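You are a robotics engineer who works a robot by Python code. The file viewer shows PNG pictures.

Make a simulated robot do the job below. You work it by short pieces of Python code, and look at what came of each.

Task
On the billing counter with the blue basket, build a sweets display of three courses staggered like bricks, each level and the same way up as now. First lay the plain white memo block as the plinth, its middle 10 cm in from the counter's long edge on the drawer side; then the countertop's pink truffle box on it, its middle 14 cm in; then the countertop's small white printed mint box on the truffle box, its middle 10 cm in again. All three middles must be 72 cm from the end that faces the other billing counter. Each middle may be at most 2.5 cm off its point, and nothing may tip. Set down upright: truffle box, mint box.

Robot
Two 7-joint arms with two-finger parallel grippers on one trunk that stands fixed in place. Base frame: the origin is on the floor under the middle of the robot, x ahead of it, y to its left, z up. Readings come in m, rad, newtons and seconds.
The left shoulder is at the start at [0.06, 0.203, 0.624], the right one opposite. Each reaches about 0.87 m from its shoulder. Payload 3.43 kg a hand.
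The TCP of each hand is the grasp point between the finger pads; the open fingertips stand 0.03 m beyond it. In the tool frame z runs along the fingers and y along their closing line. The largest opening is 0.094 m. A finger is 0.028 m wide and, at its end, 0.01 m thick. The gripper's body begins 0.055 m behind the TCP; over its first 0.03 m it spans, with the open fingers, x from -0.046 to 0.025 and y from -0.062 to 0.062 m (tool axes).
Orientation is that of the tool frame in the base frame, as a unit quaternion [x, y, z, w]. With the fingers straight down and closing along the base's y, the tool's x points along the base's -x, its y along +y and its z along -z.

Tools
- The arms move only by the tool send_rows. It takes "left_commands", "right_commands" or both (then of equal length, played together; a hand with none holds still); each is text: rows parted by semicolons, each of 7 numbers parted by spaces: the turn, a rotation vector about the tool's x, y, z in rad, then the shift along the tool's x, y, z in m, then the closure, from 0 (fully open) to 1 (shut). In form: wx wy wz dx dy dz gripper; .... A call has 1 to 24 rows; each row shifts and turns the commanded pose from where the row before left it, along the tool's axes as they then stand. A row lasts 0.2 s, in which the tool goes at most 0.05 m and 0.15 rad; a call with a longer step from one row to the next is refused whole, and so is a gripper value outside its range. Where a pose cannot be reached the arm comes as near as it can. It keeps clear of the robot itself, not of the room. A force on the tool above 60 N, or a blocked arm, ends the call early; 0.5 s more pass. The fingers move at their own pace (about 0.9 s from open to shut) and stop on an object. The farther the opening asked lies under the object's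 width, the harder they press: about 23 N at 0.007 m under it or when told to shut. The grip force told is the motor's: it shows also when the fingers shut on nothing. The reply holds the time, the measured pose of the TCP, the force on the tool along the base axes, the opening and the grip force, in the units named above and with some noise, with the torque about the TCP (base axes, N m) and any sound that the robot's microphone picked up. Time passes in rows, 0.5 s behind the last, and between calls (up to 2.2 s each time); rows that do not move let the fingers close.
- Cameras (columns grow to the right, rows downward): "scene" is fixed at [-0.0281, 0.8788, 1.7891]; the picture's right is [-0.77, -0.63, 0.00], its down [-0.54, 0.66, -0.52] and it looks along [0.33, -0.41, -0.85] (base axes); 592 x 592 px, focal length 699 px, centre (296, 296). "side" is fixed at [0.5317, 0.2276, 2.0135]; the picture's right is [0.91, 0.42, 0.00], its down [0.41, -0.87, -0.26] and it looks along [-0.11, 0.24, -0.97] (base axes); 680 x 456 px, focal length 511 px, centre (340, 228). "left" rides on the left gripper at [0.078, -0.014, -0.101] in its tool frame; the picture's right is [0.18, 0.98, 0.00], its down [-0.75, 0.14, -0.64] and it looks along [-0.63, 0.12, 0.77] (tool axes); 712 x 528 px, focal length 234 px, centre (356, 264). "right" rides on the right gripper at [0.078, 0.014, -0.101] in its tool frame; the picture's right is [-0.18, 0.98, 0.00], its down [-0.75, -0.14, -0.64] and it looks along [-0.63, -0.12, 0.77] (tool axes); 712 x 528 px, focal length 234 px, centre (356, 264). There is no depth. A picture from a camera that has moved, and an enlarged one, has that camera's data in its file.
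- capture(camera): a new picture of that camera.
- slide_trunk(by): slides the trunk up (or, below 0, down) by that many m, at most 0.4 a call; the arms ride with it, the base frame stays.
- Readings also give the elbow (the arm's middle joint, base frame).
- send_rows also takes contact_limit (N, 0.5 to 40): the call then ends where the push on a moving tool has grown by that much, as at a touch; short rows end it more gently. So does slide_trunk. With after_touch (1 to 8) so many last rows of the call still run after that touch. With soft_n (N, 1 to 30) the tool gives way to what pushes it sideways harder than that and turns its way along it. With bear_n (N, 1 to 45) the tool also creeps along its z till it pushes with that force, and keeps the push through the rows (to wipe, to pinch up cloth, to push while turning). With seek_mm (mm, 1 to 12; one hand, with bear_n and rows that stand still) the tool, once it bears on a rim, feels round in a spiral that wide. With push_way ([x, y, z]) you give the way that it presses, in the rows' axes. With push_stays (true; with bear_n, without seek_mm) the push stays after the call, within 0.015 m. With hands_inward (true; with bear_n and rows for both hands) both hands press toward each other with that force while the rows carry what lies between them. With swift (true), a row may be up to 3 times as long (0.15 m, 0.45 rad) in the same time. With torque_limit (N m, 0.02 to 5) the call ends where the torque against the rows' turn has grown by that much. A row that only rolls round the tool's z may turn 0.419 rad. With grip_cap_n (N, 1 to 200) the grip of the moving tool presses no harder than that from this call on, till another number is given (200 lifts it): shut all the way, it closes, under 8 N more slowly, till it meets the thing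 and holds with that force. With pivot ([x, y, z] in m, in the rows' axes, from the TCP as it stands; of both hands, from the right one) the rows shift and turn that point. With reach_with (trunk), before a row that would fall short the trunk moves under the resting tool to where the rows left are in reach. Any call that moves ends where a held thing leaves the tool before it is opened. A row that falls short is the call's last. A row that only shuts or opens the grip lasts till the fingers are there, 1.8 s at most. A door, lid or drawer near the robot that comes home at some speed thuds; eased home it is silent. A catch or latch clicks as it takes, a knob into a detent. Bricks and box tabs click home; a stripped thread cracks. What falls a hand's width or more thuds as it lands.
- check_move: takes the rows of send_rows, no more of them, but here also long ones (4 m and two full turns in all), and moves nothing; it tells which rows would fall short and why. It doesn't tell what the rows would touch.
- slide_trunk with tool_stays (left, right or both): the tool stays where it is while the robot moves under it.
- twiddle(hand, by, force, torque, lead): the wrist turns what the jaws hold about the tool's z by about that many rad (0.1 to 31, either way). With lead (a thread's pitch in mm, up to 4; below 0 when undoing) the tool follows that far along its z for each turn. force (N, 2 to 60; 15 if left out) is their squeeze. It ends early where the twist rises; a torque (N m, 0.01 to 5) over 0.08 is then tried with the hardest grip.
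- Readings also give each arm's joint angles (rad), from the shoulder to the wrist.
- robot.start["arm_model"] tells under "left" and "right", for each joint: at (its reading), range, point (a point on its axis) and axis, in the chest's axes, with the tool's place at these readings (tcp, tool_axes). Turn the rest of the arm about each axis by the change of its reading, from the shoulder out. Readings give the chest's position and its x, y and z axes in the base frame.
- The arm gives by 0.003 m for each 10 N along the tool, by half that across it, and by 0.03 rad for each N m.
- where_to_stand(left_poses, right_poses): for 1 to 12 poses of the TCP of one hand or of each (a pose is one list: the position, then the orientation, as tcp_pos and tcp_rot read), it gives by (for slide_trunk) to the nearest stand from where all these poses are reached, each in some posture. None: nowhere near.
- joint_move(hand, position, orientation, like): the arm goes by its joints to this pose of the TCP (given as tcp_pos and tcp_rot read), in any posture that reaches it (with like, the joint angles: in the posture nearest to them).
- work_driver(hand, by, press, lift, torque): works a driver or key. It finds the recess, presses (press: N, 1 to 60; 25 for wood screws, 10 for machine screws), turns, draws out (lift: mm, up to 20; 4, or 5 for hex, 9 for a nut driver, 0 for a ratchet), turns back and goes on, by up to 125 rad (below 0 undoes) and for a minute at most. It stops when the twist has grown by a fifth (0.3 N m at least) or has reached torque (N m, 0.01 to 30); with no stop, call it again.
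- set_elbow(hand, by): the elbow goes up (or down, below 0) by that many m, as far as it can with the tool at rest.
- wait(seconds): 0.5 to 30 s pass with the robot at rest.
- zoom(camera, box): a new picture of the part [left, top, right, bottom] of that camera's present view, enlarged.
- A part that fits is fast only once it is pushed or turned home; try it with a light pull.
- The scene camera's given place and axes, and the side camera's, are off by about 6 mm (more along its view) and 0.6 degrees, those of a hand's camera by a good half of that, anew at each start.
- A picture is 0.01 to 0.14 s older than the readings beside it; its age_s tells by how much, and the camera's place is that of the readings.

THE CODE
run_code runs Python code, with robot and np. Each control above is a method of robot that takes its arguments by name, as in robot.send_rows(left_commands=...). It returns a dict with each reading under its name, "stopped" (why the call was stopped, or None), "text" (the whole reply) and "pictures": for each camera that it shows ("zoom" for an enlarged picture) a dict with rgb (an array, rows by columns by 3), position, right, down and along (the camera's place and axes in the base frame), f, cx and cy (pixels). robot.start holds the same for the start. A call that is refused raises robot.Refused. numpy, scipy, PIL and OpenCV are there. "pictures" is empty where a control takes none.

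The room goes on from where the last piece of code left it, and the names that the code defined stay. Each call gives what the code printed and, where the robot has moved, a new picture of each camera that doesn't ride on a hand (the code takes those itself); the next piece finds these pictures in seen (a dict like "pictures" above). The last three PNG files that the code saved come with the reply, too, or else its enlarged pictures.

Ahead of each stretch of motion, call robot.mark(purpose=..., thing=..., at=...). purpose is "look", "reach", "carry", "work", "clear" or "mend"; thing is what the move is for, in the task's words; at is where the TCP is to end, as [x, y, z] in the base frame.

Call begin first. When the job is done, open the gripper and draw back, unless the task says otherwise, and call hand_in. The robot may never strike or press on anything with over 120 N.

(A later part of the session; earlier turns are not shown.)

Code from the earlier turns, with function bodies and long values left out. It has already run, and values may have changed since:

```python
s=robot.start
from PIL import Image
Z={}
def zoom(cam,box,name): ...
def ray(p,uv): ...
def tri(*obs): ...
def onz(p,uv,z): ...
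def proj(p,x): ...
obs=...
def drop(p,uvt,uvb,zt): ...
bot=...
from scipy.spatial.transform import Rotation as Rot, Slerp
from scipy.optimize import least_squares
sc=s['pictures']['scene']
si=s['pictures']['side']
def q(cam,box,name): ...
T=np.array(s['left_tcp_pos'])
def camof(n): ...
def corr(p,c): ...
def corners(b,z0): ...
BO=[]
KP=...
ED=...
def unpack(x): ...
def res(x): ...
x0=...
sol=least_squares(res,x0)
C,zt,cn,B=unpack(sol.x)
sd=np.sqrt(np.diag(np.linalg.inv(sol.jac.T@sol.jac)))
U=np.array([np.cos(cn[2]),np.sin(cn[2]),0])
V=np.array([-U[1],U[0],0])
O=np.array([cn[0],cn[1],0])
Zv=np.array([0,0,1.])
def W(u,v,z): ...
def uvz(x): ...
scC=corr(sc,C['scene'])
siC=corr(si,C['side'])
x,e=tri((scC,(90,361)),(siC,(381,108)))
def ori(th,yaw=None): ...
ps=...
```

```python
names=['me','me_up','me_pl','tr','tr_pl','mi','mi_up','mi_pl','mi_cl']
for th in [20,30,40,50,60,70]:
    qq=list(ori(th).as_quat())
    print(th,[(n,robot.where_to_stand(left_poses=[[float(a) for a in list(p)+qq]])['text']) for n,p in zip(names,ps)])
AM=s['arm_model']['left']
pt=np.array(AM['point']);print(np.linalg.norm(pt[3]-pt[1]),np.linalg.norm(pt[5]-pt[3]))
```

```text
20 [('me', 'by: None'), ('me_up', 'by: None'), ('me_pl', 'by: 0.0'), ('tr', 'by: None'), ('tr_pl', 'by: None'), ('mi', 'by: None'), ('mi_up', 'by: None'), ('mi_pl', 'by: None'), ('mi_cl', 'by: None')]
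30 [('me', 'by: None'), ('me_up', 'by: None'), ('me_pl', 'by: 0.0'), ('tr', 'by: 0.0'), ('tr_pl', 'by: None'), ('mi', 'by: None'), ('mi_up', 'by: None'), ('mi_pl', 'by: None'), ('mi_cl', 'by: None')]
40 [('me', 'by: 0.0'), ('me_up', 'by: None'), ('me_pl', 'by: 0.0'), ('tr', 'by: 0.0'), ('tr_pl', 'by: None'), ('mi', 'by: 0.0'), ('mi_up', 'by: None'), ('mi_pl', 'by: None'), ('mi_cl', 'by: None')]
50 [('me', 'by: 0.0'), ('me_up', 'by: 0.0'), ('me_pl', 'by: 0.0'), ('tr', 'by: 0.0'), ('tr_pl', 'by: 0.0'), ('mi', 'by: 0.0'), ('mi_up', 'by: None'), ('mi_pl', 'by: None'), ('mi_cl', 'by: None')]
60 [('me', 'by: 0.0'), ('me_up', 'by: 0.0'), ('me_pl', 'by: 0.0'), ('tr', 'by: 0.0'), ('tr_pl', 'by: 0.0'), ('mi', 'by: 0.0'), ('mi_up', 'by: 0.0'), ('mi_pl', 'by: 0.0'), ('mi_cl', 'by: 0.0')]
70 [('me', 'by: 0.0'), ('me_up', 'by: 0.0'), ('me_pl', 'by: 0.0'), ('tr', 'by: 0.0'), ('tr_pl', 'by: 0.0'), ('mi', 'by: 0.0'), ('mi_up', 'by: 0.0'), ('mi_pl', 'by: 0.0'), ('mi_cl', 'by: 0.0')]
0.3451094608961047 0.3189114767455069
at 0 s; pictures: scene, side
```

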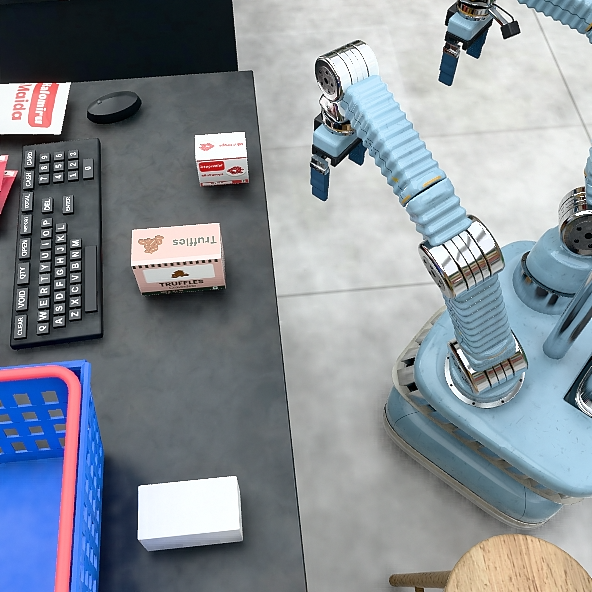

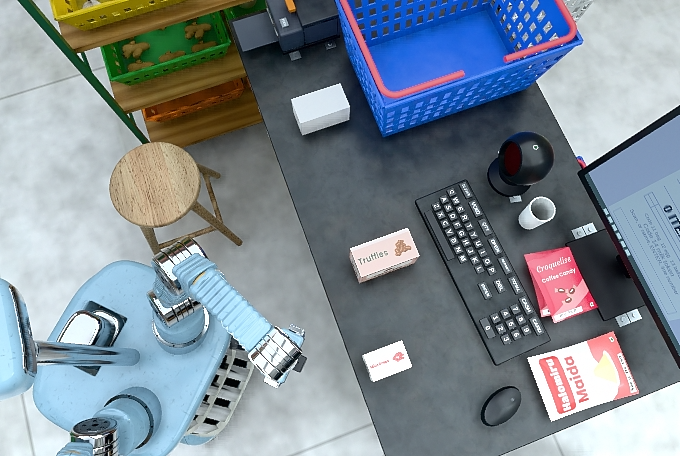

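```python
q0=np.array(AM['at']);rng=np.array(AM['range']);ax=np.array(AM['axis']);ax/=np.linalg.norm(ax,axis=1)[:,None]
ch0=np.array(s['chest position']);chR=np.array(s['chest axes']).T
def fk(qj,dz=0):
    R=np.eye(3);t=np.zeros(3);J=[]
    for i in range(7):
        J.append(R@pt[i]+t)
        Ri=Rot.from_rotvec(ax[i]*(qj[i]-q0[i])).as_matrix()
        t=t+R@(pt[i]-Ri@pt[i]);R=R@Ri
    c=ch0+[0,0,dz]
    return chR@(R@np.array(AM['tcp'])+t)+c, Rot.from_matrix(chR@R@np.array(AM['tool_axes']).T), np.array(J)@chR.T+c
print(fk(q0)[0],fk(q0)[1].as_quat(),fk(q0)[2][3])
def ik(p,R,dz,qs):
    def f(qj):
        a,b,_=fk(qj,dz);return np.r_[(a-p)*1000,(b*R.inv()).as_rotvec()*300,(qj-qs)*.3]
    r=least_squares(f,np.clip(qs,rng[:,0]+.04,rng[:,1]-.04),bounds=(rng[:,0]+.03,rng[:,1]-.03))
    return r.x,np.linalg.norm(r.fun[:6])
for th in [30,35,40]:
    print(th)
    for n,p in zip(names,ps):
        qj,e=ik(p,ori(th),.07,q0);J=fk(qj,.07)[2]
        print(' ',n,round(e,2),qj.round(2),'d',round(np.linalg.norm(J[5]-J[1]),3),'elbow',uvz(J[3]).round(3))
def rows(p0,R0,poses,gs):
    out=[];p=np.array(p0,float);R=R0
    for (pn,Rn),g in zip(poses,gs):
        w=(R.inv()*Rn).as_rotvec();d=R.inv().apply(pn-p)
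        out.append(' '.join('%.5f'%a for a in [*w,*d,g]));p=np.array(pn);R=Rn
    return '; '.join(out)
R0=Rot.from_quat(s['left_tcp_rot'])
print(robot.check_move(left_commands=rows(T,R0,[(ps[1],ori(35))],[0]))['text'])
```

```text
[0.4227 0.2027 0.8862] [0.     1.     0.     0.0005] [0.147  0.277  0.9487]
30
  me 0.0 [-1.02 -0.65 -1.27  1.01 -1.05  1.42 -0.04] d 0.613 elbow [-0.245  0.862  0.892]
  me_up 0.0 [-1.1  -0.56 -1.23  0.76 -1.05  1.62 -0.13] d 0.64 elbow [-0.234  0.834  0.915]
  me_pl 0.0 [-0.09 -0.23 -0.69  1.59 -0.52  1.01  0.18] d 0.515 elbow [-0.319  0.753  1.003]
  tr 0.0 [-0.1   0.18 -0.4   1.29 -0.53  1.12  0.54] d 0.571 elbow [-0.235  0.634  1.003]
  tr_pl 0.0 [ 0.22  0.08 -0.57  0.87 -0.16  1.42 -0.1 ] d 0.629 elbow [-0.243  0.683  1.001]
  mi 0.0 [-0.4   0.48 -0.31  1.15 -0.63  1.26  0.97] d 0.594 elbow [-0.23   0.518  0.985]
  mi_up 0.0 [-0.36  0.67 -0.3   0.49 -0.56  1.66  0.72] d 0.658 elbow [-0.214  0.465  0.951]
  mi_pl 0.0 [ 0.22  0.09 -0.53  0.64 -0.19  1.64 -0.11] d 0.649 elbow [-0.242  0.68   1.001]
  mi_cl 0.03 [ 0.42  0.18 -0.32  0.26 -0.2   1.93 -0.15] d 0.664 elbow [-0.212  0.671  0.987]
35
  me 0.0 [-0.9  -0.64 -1.23  1.13 -0.99  1.27 -0.02] d 0.597 elbow [-0.267  0.869  0.898]
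  me_up 0.0 [-0.92 -0.55 -1.18  0.91 -0.94  1.45 -0.1 ] d 0.625 elbow [-0.263  0.845  0.922]
  me_pl 0.0 [-0.1  -0.29 -0.67  1.67 -0.62  0.92  0.26] d 0.498 elbow [-0.333  0.767  0.999]
  tr 0.0 [-0.14  0.13 -0.4   1.39 -0.63  1.02  0.62] d 0.554 elbow [-0.246  0.645  1.008]
  tr_pl 0.0 [ 0.07 -0.01 -0.64  1.02 -0.25  1.27 -0.04] d 0.612 elbow [-0.268  0.698  1.008]
  mi 0.0 [-0.43  0.45 -0.32  1.24 -0.73  1.19  1.06] d 0.58 elbow [-0.238  0.526  0.992]
  mi_up 0.0 [-0.43  0.57 -0.32  0.72 -0.65  1.51  0.81] d 0.644 elbow [-0.231  0.489  0.974]
  mi_pl 0.0 [-0.01 -0.03 -0.6   0.84 -0.34  1.49 -0.02] d 0.633 elbow [-0.274  0.7    1.009]
  mi_cl 0.0 [-0.05 -0.03 -0.55  0.66 -0.41  1.68 -0.03] d 0.648 elbow [-0.274  0.697  1.01 ]
40
  me 0.0 [-0.79 -0.65 -1.2   1.23 -0.96  1.13 -0.01] d 0.581 elbow [-0.288  0.874  0.902]
  me_up 0.0 [-0.77 -0.55 -1.12  1.04 -0.87  1.3  -0.09] d 0.609 elbow [-0.288  0.851  0.927]
  me_pl 0.0 [-0.09 -0.34 -0.64  1.75 -0.71  0.82  0.33] d 0.48 elbow [-0.345  0.778  0.996]
  tr 0.0 [-0.16  0.09 -0.4   1.48 -0.75  0.93  0.72] d 0.536 elbow [-0.255  0.656  1.01 ]
  tr_pl 0.0 [-0.05 -0.09 -0.66  1.14 -0.38  1.14  0.03] d 0.595 elbow [-0.288  0.717  1.009]
  mi 0.0 [-0.46  0.42 -0.32  1.32 -0.85  1.12  1.15] d 0.566 elbow [-0.244  0.533  0.997]
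  mi_up 0.0 [-0.47  0.51 -0.32  0.87 -0.74  1.41  0.89] d 0.629 elbow [-0.242  0.505  0.987]
  mi_pl 0.0 [-0.13 -0.13 -0.59  0.99 -0.49  1.36  0.07] d 0.616 elbow [-0.296  0.725  1.009]
  mi_cl 0.0 [-0.18 -0.15 -0.48  0.85 -0.6   1.55  0.08] d 0.632 elbow [-0.3    0.726  1.009]
left hand would fall short: row 1 (row 1: the arm is stretched; short by 0.012 m and 0.017 rad; the last pose is in reach with the trunk moved by 0.05 m; with reach_with the robot looks for a place from which the rows are in reach)
at 0 s; pictures: scene, side
```

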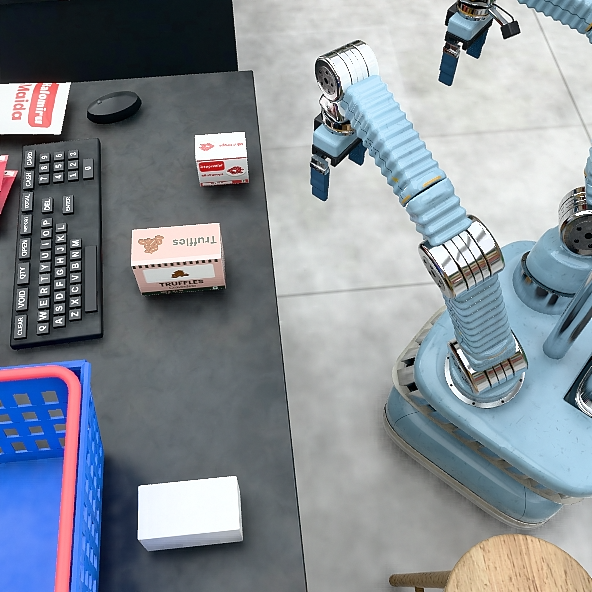

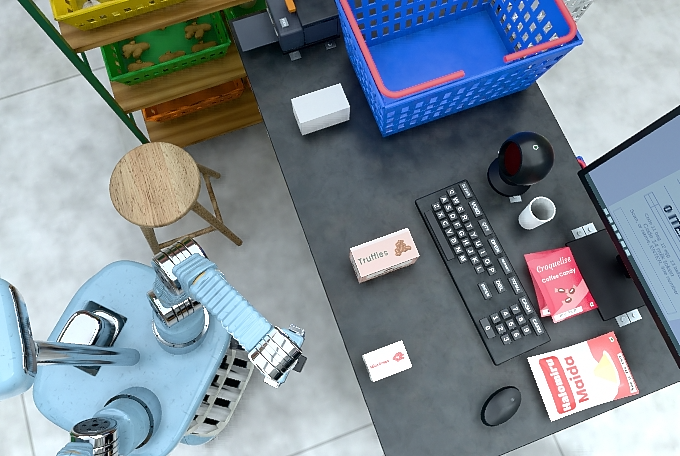

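```python
last=s
def cur(): return np.array(last['left_tcp_pos']),Rot.from_quat(last['left_tcp_rot'])
def path(pts,Ra,Rb,step=.04,rad=.04,rot_end=1.0,nmin=3):
    pts=[np.array(p,float) for p in pts];D=[pts[0]]
    for i in range(1,len(pts)-1):
        a,b,c=pts[i-1:i+2];la,lc=np.linalg.norm(a-b),np.linalg.norm(c-b)
        p1=b+(a-b)/la*min(rad,la*.5);p2=b+(c-b)/lc*min(rad,lc*.5)
        D+=[(1-t)**2*p1+2*t*(1-t)*b+t*t*p2 for t in np.linspace(0,1,15)]
    D=np.array(D+[pts[-1]]);S=np.r_[0,np.cumsum(np.linalg.norm(np.diff(D,axis=0),axis=1))]
    ang=(Ra.inv()*Rb).magnitude();sl=Slerp([0,1],Rot.concatenate([Ra,Rb]))
    for n in range(nmin,60):
        w=np.minimum(1,np.minimum((np.arange(n)+.7)/3,(n-np.arange(n)-.4)/3.5));f=np.cumsum(w)/w.sum()
        if w.max()/w.sum()*S[-1]<=step and w.max()/w.sum()*ang/rot_end<=.13: break
    return [(np.array([np.interp(t*S[-1],S,D[:,k]) for k in range(3)]),sl(min(1,t/rot_end))) for t in f]
def show(r):
    p,R=np.array(r['left_tcp_pos']),Rot.from_quat(r['left_tcp_rot'])
    print('t',r['t'],'stopped',r['stopped'],'uvz',uvz(p),'rot err uvz deg',np.degrees(np.array([U,V,Zv])@(R*RG.inv()).as_rotvec()).round(2),'F',r['left_contact_force'],'M',r['left_ft_torque'],'open',r['left_opening'],'grip',r['left_grasp_force'],'elbow',uvz(r['left_elbow']).round(3),'chest',r['chest position'])
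    for l in r['text'].split('\n'):
        if 'sound' in l or 'heard' in l or 'short' in l: print(l)
def go(poses,g,check=True,tail=0,**kw):
    global last
    p,R=cur();poses=list(poses)+[poses[-1]]*tail
    gs=g if hasattr(g,'__len__') else [g]*len(poses)
    txt=rows(p,R,poses,gs)
    if check:
        c=robot.check_move(left_commands=txt)['text'];print(len(poses),c)
        if 'would fall short' in c: raise Exception('short')
    last=robot.send_rows(left_commands=txt,**kw);show(last);return last
def mark(purpose,thing,at): robot.mark(purpose=purpose,thing=thing,at=[round(float(a),4) for a in at])
def snap(cam,name,save=True):
    p=robot.capture(camera=cam)['pictures'][cam];Z[name]=p
    if save: Image.fromarray(p['rgb']).save(name+'.png')
    return p
RG=ori(38);AZ=RG.apply([0,0,1])
g_me=np.array([*B['me'][:2],zt+B['me'][5]-.018])-.002*U
pre=g_me-.08*AZ
mark('reach','plain white memo block',pre)
last=robot.slide_trunk(by=0.07);show(last)
p,R=cur()
go(path([p,pre],R,RG,step=.045),0)
print(last['text']);print(uvz(pre))
pl=snap('left','l_me')
print(np.array([proj(corr(pl,C['left']),c) for c in corners(B['me'],zt)]))
```

```text
t 1.5 stopped None uvz [-0.1274  0.3583  0.9556] rot err uvz deg [ 15.11  36.05 -43.4 ] F [-0.6, 0.1, 0.8] M [0.0, -0.01, 0.0] open 0.0938 grip 0.0 elbow [-0.27   0.609  1.021] chest [0.0024, -0.0001, 0.6928]
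17 every row is in reach
t 6.0 stopped None uvz [0.0924 0.9074 0.9116] rot err uvz deg [-0.3   0.12 -0.03] F [-0.5, 0.2, 0.0] M [-0.01, 0.0, 0.05] open 0.0938 grip 0.0 elbow [-0.32   0.831  0.961] chest [0.0009, -0.0001, 0.6918]
t: 6.0
left_tcp_pos: [0.1919, 0.7457, 0.9116]
left_tcp_rot: [-0.363, 0.874, 0.122, 0.301]
left_contact_force: [-0.5, 0.2, 0.0]
left_ft_torque: [-0.01, 0.0, 0.05]
left_opening: 0.0938
left_grasp_force: 0.0
left_joint angles: [-0.489, -0.454, -1.129, 1.148, -0.592, 1.21, -0.194]
left_elbow: [-0.0457, 0.3998, 0.9611]
right_tcp_pos: [0.425, -0.2021, 0.9272]
right_tcp_rot: [0.0, 1.0, -0.001, 0.0]
right_contact_force: [0.6, 0.6, -0.5]
right_ft_torque: [0.0, 0.0, -0.01]
right_opening: 0.094
right_grasp_force: 0.0
right_joint angles: [-0.365, 0.141, 0.033, 1.297, -0.337, 1.831, 0.332]
right_elbow: [0.1356, -0.2894, 1.02]
left joints allow a turn about the tool's z of: [2.967, -3.665]
trunk travel left (down, up): [-0.249, 0.001]
chest position: [0.0009, -0.0001, 0.6918]
chest axes: [[1.0, 0.0, -0.0011], [0.0, 1.0, -0.0012], [0.0011, 0.0012, 1.0]]
[0.0946 0.9069 0.9112]
[[308.5698 158.9868]
 [314.8635 236.4447]
 [378.4242 246.7735]
 [433.54   184.0185]
 [327.881   57.4816]
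 [324.6051 178.9696]
 [384.3772 190.4424]
 [438.9752  85.5788]]
at 6 s; pictures: scene, side, l_me.png
```

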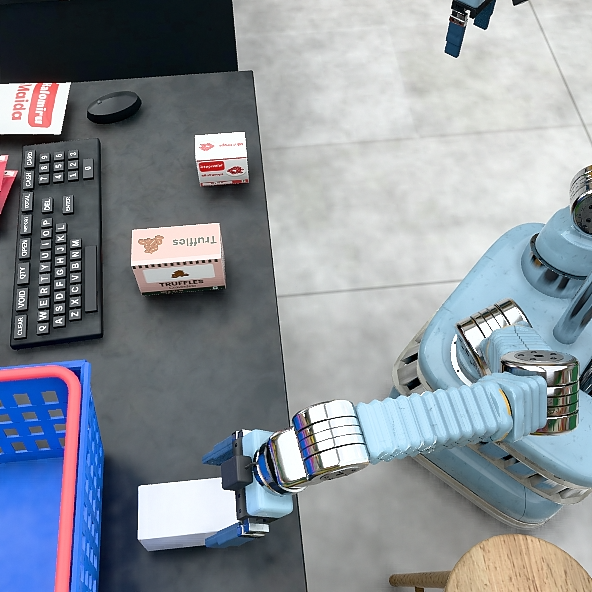

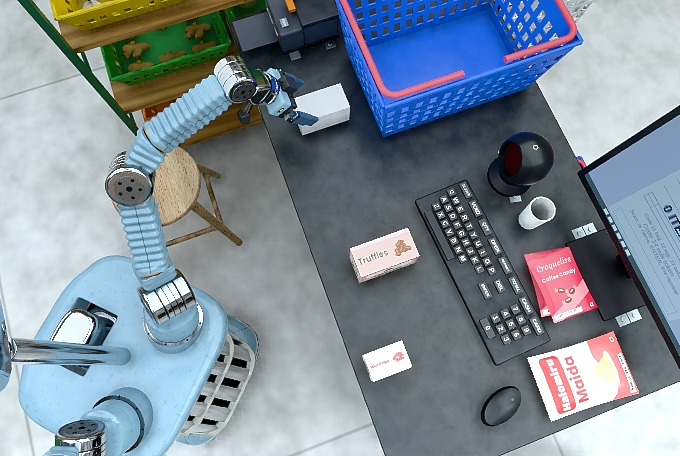

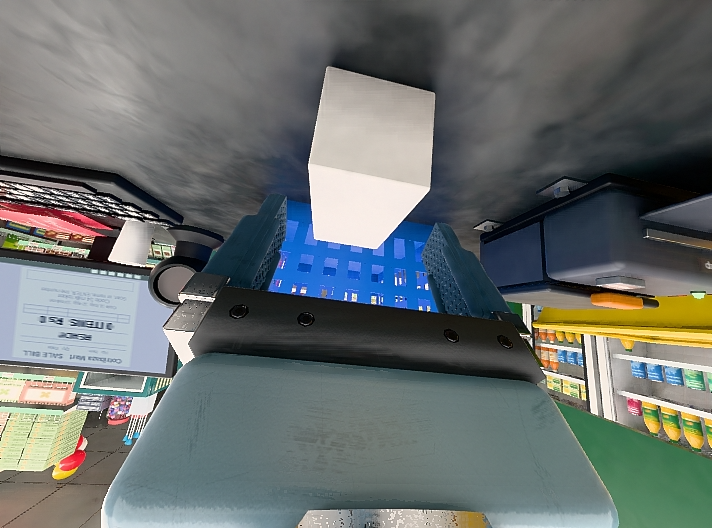

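```python
for i,uv in {0:(308,163),1:(314,239),2:(377,249.5),3:(430.5,188),4:(327,65.5),7:(435.5,92.5)}.items(): BO.append(('l_me','me',i,uv,1.2))
sol=least_squares(res,sol.x);C,zt,cn,B=unpack(sol.x)
print(C,zt,cn,B,sep='\n');print(2*sol.cost,sol.fun[-60:].round(1))
U=np.array([np.cos(cn[2]),np.sin(cn[2]),0]);V=np.array([-U[1],U[0],0]);O=np.array([cn[0],cn[1],0])
for k in B: print(k,uvz([*B[k][:2],zt+B[k][5]]))
RG=ori(38);AZ=RG.apply([0,0,1])
```

```text
{'scene': array([-0.0032,  0.0051, -0.0043, -0.0015,  0.004 ,  0.0049]), 'side': array([0.0013, 0.0028, 0.0047, 0.0014, 0.0067, 0.0057]), 'left': array([-0.0026, -0.0001, -0.0028,  0.0002,  0.002 ,  0.0004])}
0.7987846759670871
[0.7676 0.0387 0.7826]
{'tr': array([0.5263, 0.4983, 0.7806, 0.1396, 0.0693, 0.0891]), 'mi': array([0.627 , 0.2849, 0.7838, 0.0893, 0.0592, 0.0692]), 'me': array([0.2318, 0.7847, 0.784 , 0.1295, 0.0696, 0.0686])}
24.330471195141666 [ 0.2  0.3 -0.   0.1  1.1  0.5  0.  -0.2 -0.4 -0.1 -0.1 -0.1  0.3  0.  -0.   0.3  0.9  0.2 -0.7  0.1 -1.1 -0.1  0.1 -0.2 -0.8  0.1 -0.7  0.   0.1
  0.6  0.  -0.9 -0.4 -0.1 -0.4  0.5  0.4  0.5  0.1 -1.  -0.6 -0.7 -0.3  0.3  0.4  0.2  0.2  0.2  0.2 -0.2  0.  -0.1 -0.2 -0.1  0.3 -0.1 -0.1  0.5
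 -0.9 -0.6]
tr [0.153  0.4961 0.8879]
mi [0.0739 0.2737 0.868 ]
me [0.1461 0.9068 0.8673]
at 6 s; pictures: none, as the robot has not moved
```

```python
g_me=np.array([*B['me'][:2],zt+B['me'][5]-.018])-.002*U
mark('reach','plain white memo block',g_me)
p,R=cur()
P=path([p,g_me],R,RG,step=.025)
go(P+[P[-1]],[0]*len(P)+[1])
print(uvz(g_me))
pl=snap('left','l_me2')
print(np.array([proj(corr(pl,C['left']),c) for c in corners(B['me'],zt)]))
```

```text
7 every row is in reach
t 8.6 stopped None uvz [0.1456 0.9079 0.8482] rot err uvz deg [ 0.07 -0.03  0.07] F [0.2, 0.0, 0.5] M [-0.14, 0.2, 0.02] open 0.0745 grip 23.6 elbow [-0.284  0.84   0.936] chest [0.001, -0.0, 0.6918]
[0.1441 0.9068 0.8493]
[[255.7    247.8682]
 [299.9128 291.235 ]
 [385.0376 301.9231]
 [503.6214 283.5995]
 [299.9467  42.0862]
 [313.1105 211.4596]
 [391.6719 224.5556]
 [499.1401  92.0038]]
at 9 s; pictures: scene, side, l_me2.png
```

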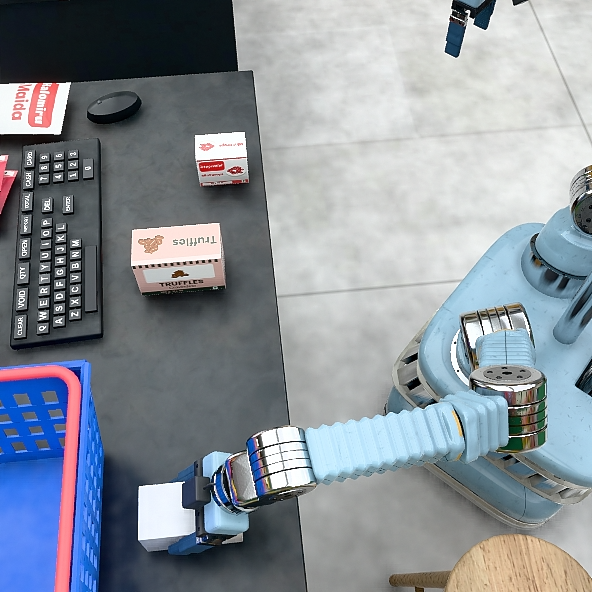

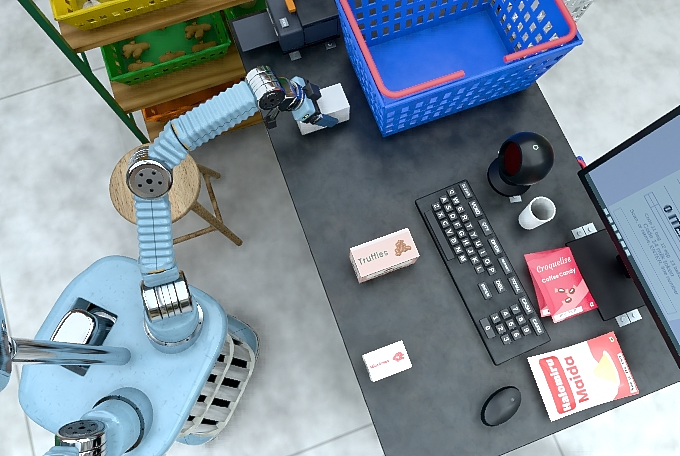

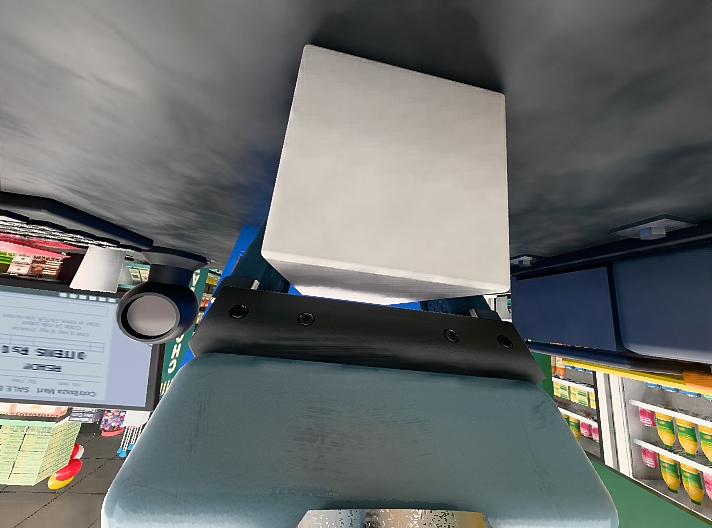

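```python
print(last['text'])
zoom('scene',[120,440,260,580],'sc_g1')
zoom('side',[265,60,365,150],'si_g1')
zoom('left',[220,200,540,340],'l_g1')
```

```text
t: 8.6
left_tcp_pos: [0.2307, 0.7851, 0.8482]
left_tcp_rot: [-0.361, 0.874, 0.125, 0.301]
left_contact_force: [0.2, 0.0, 0.5]
left_ft_torque: [-0.14, 0.2, 0.02]
left_opening: 0.0745
left_grasp_force: 23.6
left_joint angles: [-0.766, -0.476, -1.417, 1.169, -0.646, 1.063, -0.166]
left_elbow: [-0.0263, 0.434, 0.9358]
right_tcp_pos: [0.4249, -0.2023, 0.9272]
right_tcp_rot: [0.0, 1.0, 0.0, 0.0]
right_contact_force: [0.7, -0.3, -0.2]
right_ft_torque: [-0.01, -0.01, 0.01]
right_opening: 0.094
right_grasp_force: 0.1
right_joint angles: [-0.365, 0.141, 0.033, 1.297, -0.337, 1.831, 0.332]
right_elbow: [0.1356, -0.2894, 1.02]
left joints allow a turn about the tool's z of: [2.967, -3.491]
trunk travel left (down, up): [-0.249, 0.001]
chest position: [0.001, -0.0, 0.6918]
chest axes: [[1.0, 0.0, -0.0011], [0.0, 1.0, -0.0013], [0.0011, 0.0013, 1.0]]
sc_g1 {'position': array([-0.0281,  0.8788,  1.7891]), 'right': array([-0.7742, -0.633 ,  0.    ]), 'down': array([-0.5389,  0.6591, -0.5246]), 'along': array([ 0.3321, -0.4061, -0.8513]), 'f': 2957.4, 'cx': 744.2, 'cy': -608.9, 'age_s': 0.104, 'rgb': (592, 592, 3)}
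si_g1 {'position': array([0.5317, 0.2276, 2.0135]), 'right': array([0.9063, 0.4225, 0.    ]), 'down': array([ 0.4078, -0.8747, -0.2619]), 'along': array([-0.1107,  0.2374, -0.9651]), 'f': 2589.2, 'cx': 466.7, 'cy': 851.2, 'age_s': 0.092, 'rgb': (456, 680, 3)}
l_g1 {'position': array([0.154 , 0.6883, 0.8805]), 'right': array([-0.7958,  0.5947, -0.1138]), 'down': array([0.0405, 0.2398, 0.97  ]), 'along': array([ 0.6042,  0.7673, -0.215 ]), 'f': 520.2, 'cx': 302.6, 'cy': 250.7, 'age_s': 0.022, 'rgb': (528, 712, 3)}
at 9 s; pictures: sc_g1.png, si_g1.png, l_g1.png
```

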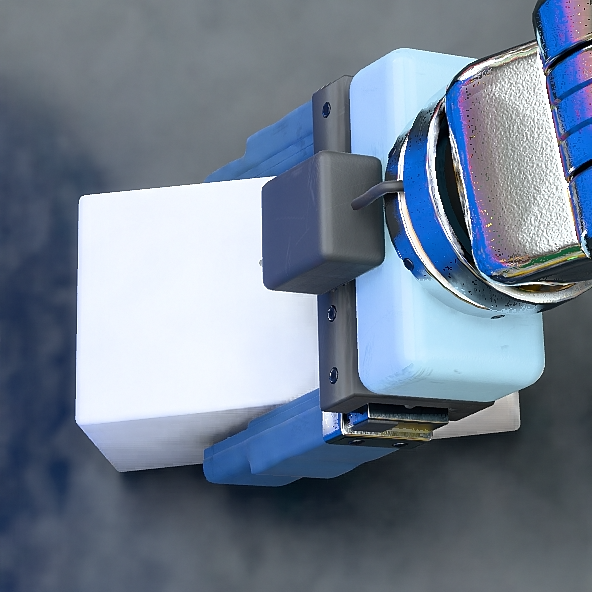

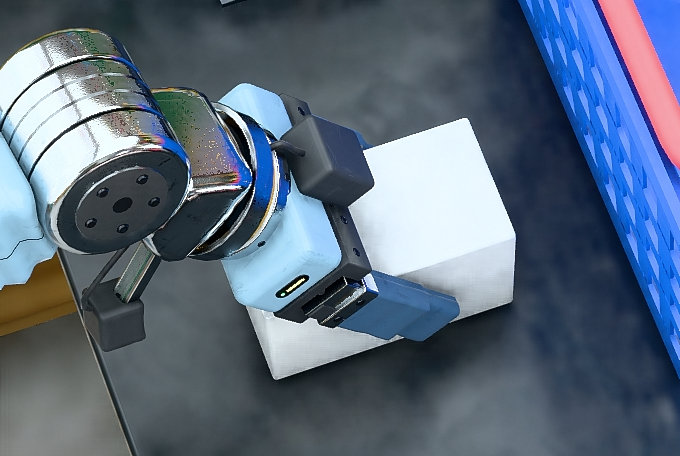

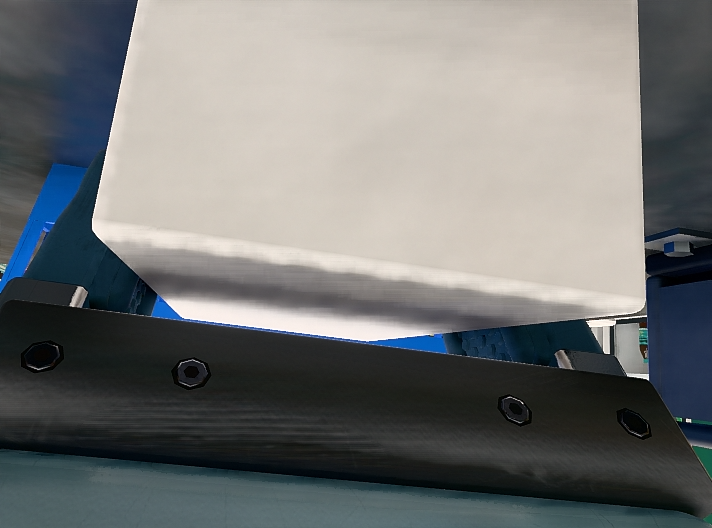

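```python
p,R=cur();z_me=p[2]
t_me=W(.100,.72,z_me)
mark('carry','plain white memo block',t_me)
go(path([p,p+.04*Zv,t_me+.04*Zv,t_me+.008*Zv],R,RG,step=.035,rad=.035),1,tail=2)
pl=snap('left','l_me3')
```

```text
12 every row is in reach
t 11.7 stopped stopped in row 12 (left hand): the force on the tool passed its limit at 61 N (the readings are from after the stop); the commanded pose is now the measured one uvz [0.0952 0.7215 0.881 ] rot err uvz deg [ 0.03 -1.35  0.13] F [-1.7, 0.8, 4.8] M [-0.02, 0.03, 0.03] open 0.07 grip 23.1 elbow [-0.342  0.789  0.987] chest [0.0008, -0.0005, 0.6913]
at 12 s; hardest force stop 61 N; pictures: scene, side, l_me3.png
```

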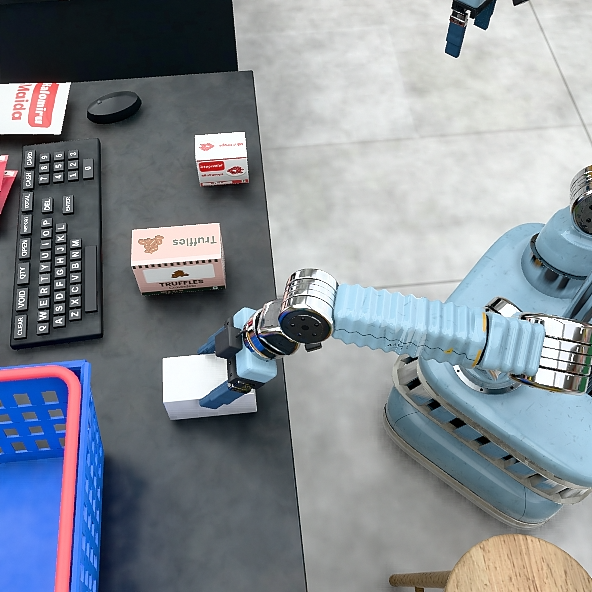

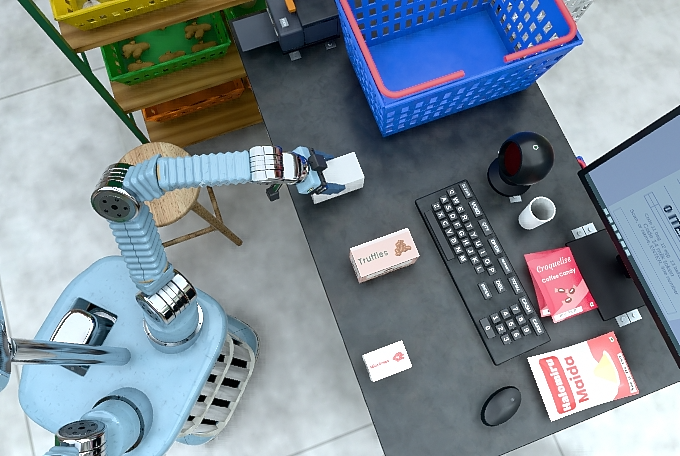

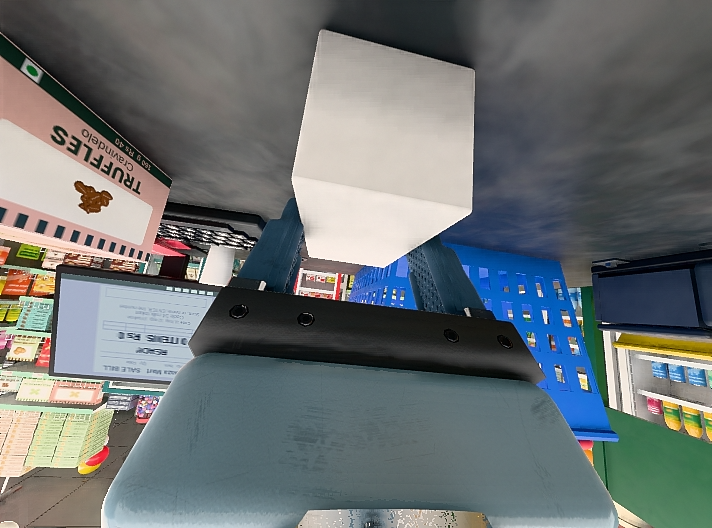

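```python
print(last['text'])
def onplane(p,uv,n,x0):
    o,d=ray(p,uv);return o+d*((x0-o)@n)/(d@n)
for n,pts_ in [('l_f2',[(345,275),(325,272),(306,295),(410,527),(276,130),(305,135)]),('l_f1',[(330,282),(350,292),(358,315),(262,527),(392,151),(359,143)])]:
    for uv in pts_:
        print(n,uv,onplane(corr(Z[n],C['left']),uv,np.array([1,0,0]),T+[-.014,0,0])-T)
zoom('scene',[150,310,290,450],'sc_g2')
zoom('side',[285,130,385,220],'si_g2')
zoom('left',[220,160,500,330],'l_g2')
```

```text
t: 11.7
left_tcp_pos: [0.3264, 0.6174, 0.881]
left_tcp_rot: [-0.36, 0.87, 0.129, 0.311]
left_contact_force: [-1.7, 0.8, 4.8]
left_mean force: [-9.29, 9.9, 58.27]
left_ft_torque: [-0.02, 0.03, 0.03]
left_opening: 0.07
left_grasp_force: 23.1
left_joint angles: [-0.234, -0.375, -0.665, 1.632, -0.764, 0.99, 0.344]
left_elbow: [-0.0311, 0.3573, 0.9872]
right_tcp_pos: [0.4246, -0.2023, 0.9268]
right_tcp_rot: [0.0, 1.0, 0.0, 0.0]
right_contact_force: [-0.2, -0.6, -0.6]
right_mean force: [0.05, 0.3, -0.31]
right_ft_torque: [0.0, 0.02, 0.01]
right_opening: 0.094
right_grasp_force: 0.1
right_joint angles: [-0.367, 0.141, 0.033, 1.297, -0.337, 1.831, 0.333]
right_elbow: [0.1391, -0.2895, 1.017]
left joints allow a turn about the tool's z of: [3.491, -2.967]
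trunk travel left (down, up): [-0.25, 0.0]
chest position: [0.0008, -0.0005, 0.6913]
chest axes: [[1.0, -0.0001, -0.0007], [0.0001, 1.0, -0.0005], [0.0007, 0.0005, 1.0]]
stops so far: 1, the hardest at 61 N
stopped in row 12 (left hand): the force on the tool passed its limit at 61 N (the readings are from after the stop); the commanded pose is now the measured one
l_f2 (345, 275) [-0.014   0.0464 -0.0015]
l_f2 (325, 272) [-0.014   0.0444 -0.0015]
l_f2 (306, 295) [-0.014   0.0412  0.0029]
l_f2 (410, 527) [-0.014   0.0406  0.0321]
l_f2 (276, 130) [-0.014   0.0473 -0.0288]
l_f2 (305, 135) [-0.014   0.0506 -0.0288]
l_f1 (330, 282) [-0.014  -0.0467 -0.0029]
l_f1 (350, 292) [-0.014  -0.0447 -0.0018]
l_f1 (358, 315) [-0.014  -0.0432  0.0016]
l_f1 (262, 527) [-0.014  -0.0428  0.03  ]
l_f1 (392, 151) [-0.014  -0.0474 -0.0298]
l_f1 (359, 143) [-0.014  -0.0508 -0.0303]
sc_g2 {'position': array([-0.0281,  0.8788,  1.7891]), 'right': array([-0.7742, -0.633 ,  0.    ]), 'down': array([-0.5389,  0.6591, -0.5246]), 'along': array([ 0.3321, -0.4061, -0.8513]), 'f': 2957.4, 'cx': 617.4, 'cy': -59.2, 'age_s': 0.105, 'rgb': (592, 592, 3)}
si_g2 {'position': array([0.5317, 0.2276, 2.0135]), 'right': array([0.9063, 0.4225, 0.    ]), 'down': array([ 0.4078, -0.8747, -0.2619]), 'along': array([-0.1107,  0.2374, -0.9651]), 'f': 2589.2, 'cx': 365.3, 'cy': 496.5, 'age_s': 0.093, 'rgb': (456, 680, 3)}
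l_g2 {'position': array([0.2508, 0.5201, 0.9104]), 'right': array([-0.7958,  0.5942, -0.1166]), 'down': array([0.026 , 0.2259, 0.9737]), 'along': array([ 0.605 ,  0.7719, -0.1953]), 'f': 594.5, 'cx': 345.8, 'cy': 312.3, 'age_s': 0.023, 'rgb': (528, 712, 3)}
at 12 s; pictures: sc_g2.png, si_g2.png, l_g2.png
```

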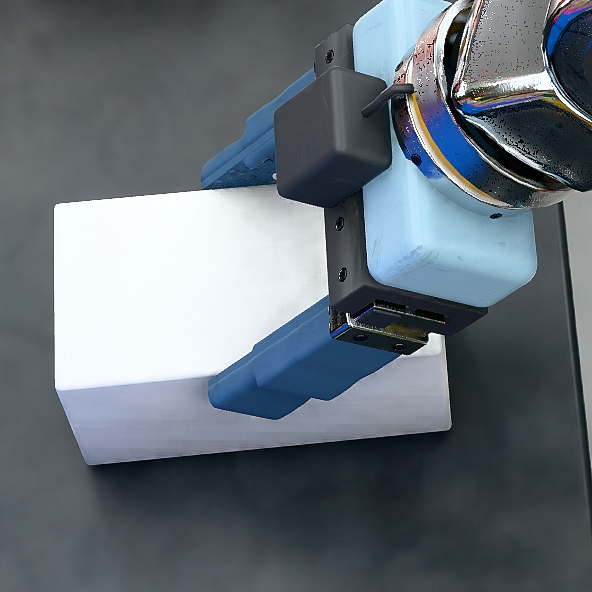

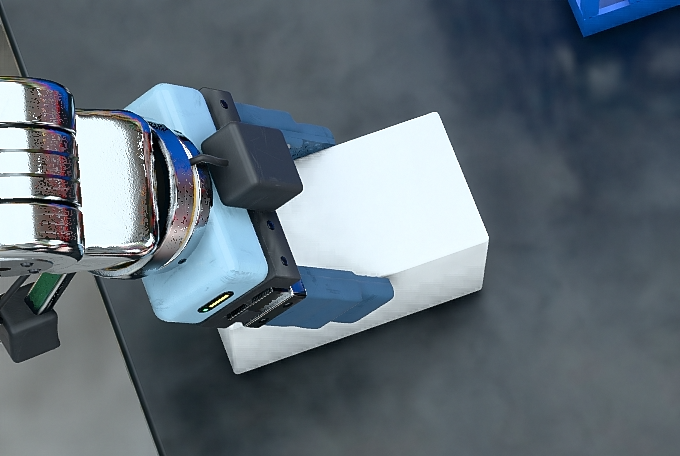

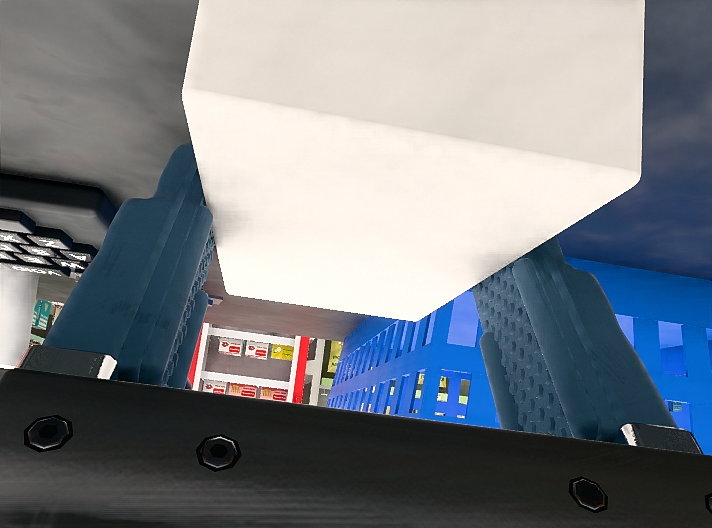

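```python
def box6(k,x):
    L,W_,H=B[k][3:];loc=np.array([[a*L/2,b*W_/2,c*H/2] for c in(1,-1) for a,b in[(-1,-1),(1,-1),(1,1),(-1,1)]])
    return (Rot.from_rotvec(x[3:]).apply(loc))@np.array([U,V,Zv])+W(*x[:3])
def fit6(k,ob,x0):
    def f(x):
        c=box6(k,x);return np.concatenate([proj(corr(Z[n],C[camof(n)]),c[i])-uv for n,d in ob.items() for i,uv in d.items()])
    r=least_squares(f,np.r_[x0,0,0,0]);print(k,'mid uvz',r.x[:3],'rot deg',np.degrees(r.x[3:]).round(2),'bottom z',box6(k,r.x)[4:,2],'rms',np.sqrt((r.fun**2).mean()).round(2));return r.x
o1={'sc_g2':{1:(54,204),2:(55,391),6:(87,466),7:(452,429)},'si_g2':{1:(489,237),2:(438,111),4:(236,375),5:(483,288)}}
o2={'l_me3':{0:(291,176),1:(308,257),2:(384,268),3:(472,212),4:(320,28),7:(475,68)}}
fit6('me',o1,[.1,.72,.835]);fit6('me',o2,[.1,.72,.835]);fit6('me',{**o1,**o2},[.1,.72,.835])
```

```text
me mid uvz [0.1132 0.7209 0.8334] rot deg [-0.39  0.21  0.13] bottom z [0.7996 0.7991 0.7987 0.7991] rms 0.6
me mid uvz [0.1137 0.7209 0.8342] rot deg [ 0.27 -0.48 -0.02] bottom z [0.7992 0.8003 0.8006 0.7995] rms 0.65
me mid uvz [0.1133 0.721  0.8338] rot deg [0.05 0.07 0.17] bottom z [0.7996 0.7994 0.7995 0.7996] rms 0.95
at 12 s; pictures: none, as the robot has not moved
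```

```python
p,R=cur()
g_tr=np.array([*B['tr'][:2],zt+B['tr'][5]+.0125])-.010*U
pre=g_tr+.04*Zv-.025*U
up=p+.06*Zv-.012*U
mark('clear','plain white memo block',p)
go([(p,R)],0,check=False)
p,R=cur()
mark('reach','pink truffle box',pre)
go(path([p,up,pre],R,RG,step=.042,rad=.03),0)
print(uvz(pre))
pl=snap('left','l_tr2')
print(np.array([proj(corr(pl,C['left']),c) for c in corners(B['tr'],zt)]))
zoom('scene',[150,310,290,450],'sc_m3')
zoom('side',[285,130,385,220],'si_m3')
```

```text
t 12.7 stopped None uvz [0.0955 0.7218 0.8814] rot err uvz deg [-0.01 -1.06  0.18] F [-0.3, -0.2, -0.6] M [0.04, 0.01, 0.04] open 0.0939 grip 0.0 elbow [-0.342  0.789  0.987] chest [0.0011, -0.0003, 0.6915]
10 every row is in reach
t 15.2 stopped None uvz [0.121  0.4967 0.9395] rot err uvz deg [ 0.13  0.21 -0.18] F [0.1, -0.4, -0.2] M [0.01, 0.01, -0.01] open 0.0939 grip 0.1 elbow [-0.27   0.66   1.016] chest [0.0009, 0.0007, 0.692]
[0.118  0.4961 0.9404]
[[307.7467 108.7168]
 [315.1279 225.6041]
 [381.6451 236.0405]
 [456.9852 140.9074]
 [334.4238 -33.42  ]
 [327.1491 149.5837]
 [388.3514 161.633 ]
 [459.2661   3.018 ]]
sc_m3 {'position': array([-0.0281,  0.8788,  1.7891]), 'right': array([-0.7742, -0.633 ,  0.    ]), 'down': array([-0.5389,  0.6591, -0.5246]), 'along': array([ 0.3321, -0.4061, -0.8513]), 'f': 2957.4, 'cx': 617.4, 'cy': -59.2, 'age_s': 0.078, 'rgb': (592, 592, 3)}
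si_m3 {'position': array([0.5317, 0.2276, 2.0135]), 'right': array([0.9063, 0.4225, 0.    ]), 'down': array([ 0.4078, -0.8747, -0.2619]), 'along': array([-0.1107,  0.2374, -0.9651]), 'f': 2589.2, 'cx': 365.3, 'cy': 496.5, 'age_s': 0.065, 'rgb': (456, 680, 3)}
at 15 s; pictures: scene, side, l_tr2.png, sc_m3.png, si_m3.png
```

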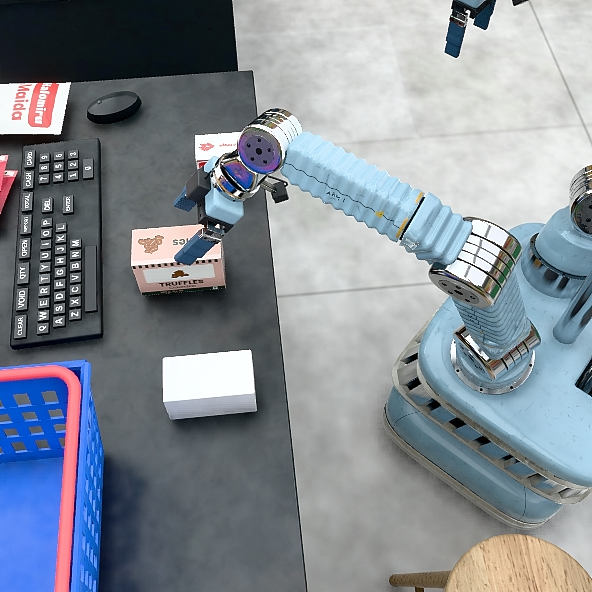

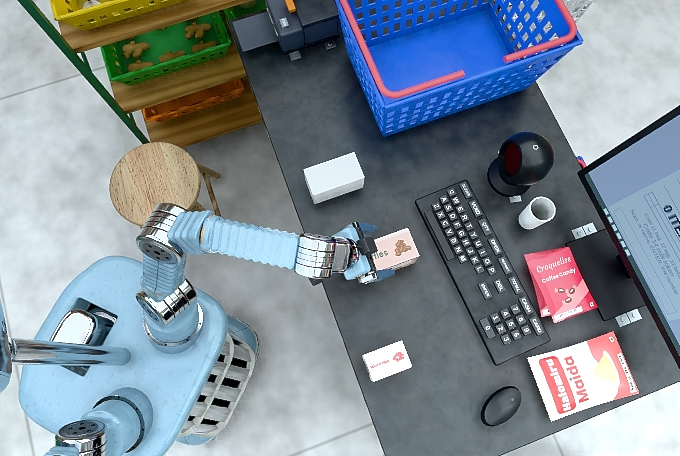

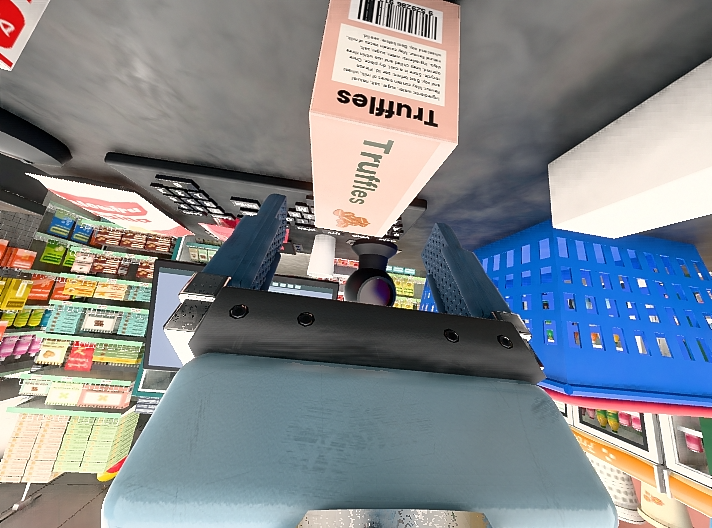

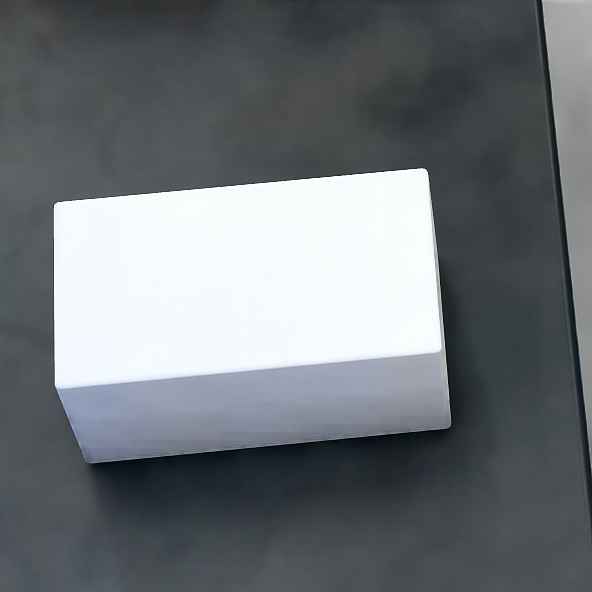

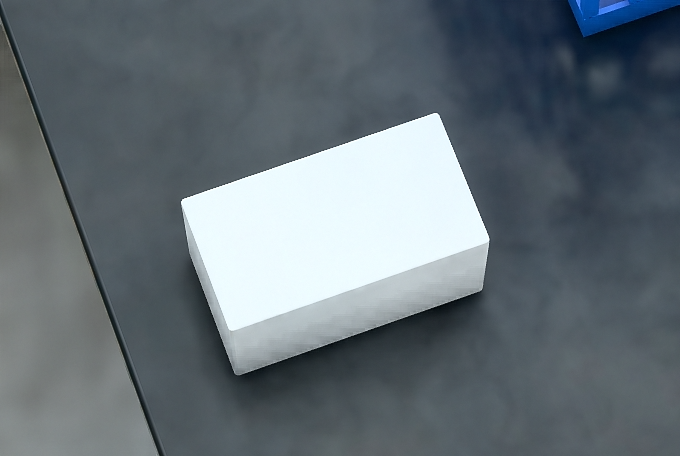

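```python
x_me=fit6('me',{'sc_m3':{0:(428,167),1:(54,202),2:(55,389),3:(442,351),6:(87,464),7:(452,428)},'si_m3':{0:(229,331),1:(490,239),2:(438,111),3:(180,200),4:(236,376),5:(483,290)}},[.1,.72,.835])
p,R=cur()
g_tr=g_tr+.0005*Zv
mark('reach','pink truffle box',g_tr)
P=path([p,g_tr],R,RG,step=.022)
go(P+[P[-1]],[0]*len(P)+[1])
print(uvz(g_tr))
pl=snap('left','l_tr3');p_trg,R_trg=cur()
print(np.array([proj(corr(pl,C['left']),c) for c in corners(B['tr'],zt)]))
if 0.064<last['left_opening']<0.072:
    p,R=cur()
    t_tr=p+W(.143,x_me[1],0)-np.array([*B['tr'][:2],0])+B['me'][5]*Zv
    mark('carry','pink truffle box',t_tr)
    go(path([p,p+.02*Zv],R,R,step=.01),1,tail=2)
    print(last.get('left_mean force'))
    snap('left','l_tr4')
```

```text
me mid uvz [0.1131 0.7202 0.8333] rot deg [-0.24 -0.    0.12] bottom z [0.7991 0.7991 0.7988 0.7988] rms 0.54
5 every row is in reach
t 17.5 stopped None uvz [0.1417 0.4958 0.9015] rot err uvz deg [-0.02 -0.16  0.2 ] F [-0.1, 0.7, 2.2] M [-0.03, 0.04, -0.01] open 0.0684 grip 23.4 elbow [-0.258  0.653  1.01 ] chest [0.0008, 0.0007, 0.692]
[0.143  0.4961 0.9009]
[[294.2268 153.0547]
 [310.8901 256.6718]
 [386.6533 267.6052]
 [500.0557 193.6412]
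 [333.2392 -47.3329]
 [325.1069 167.6597]
 [394.1815 180.9678]
 [496.0255   2.8299]]
6 every row is in reach
t 19.5 stopped None uvz [0.1419 0.4965 0.9206] rot err uvz deg [0.17 0.04 0.22] F [-0.4, -0.7, -1.6] M [-0.01, 0.03, -0.02] open 0.0684 grip 22.4 elbow [-0.255  0.649  1.011] chest [0.001, 0.0008, 0.692]
[-0.01, 0.02, -1.35]
at 20 s; pictures: scene, side, l_tr3.png, l_tr4.png
```

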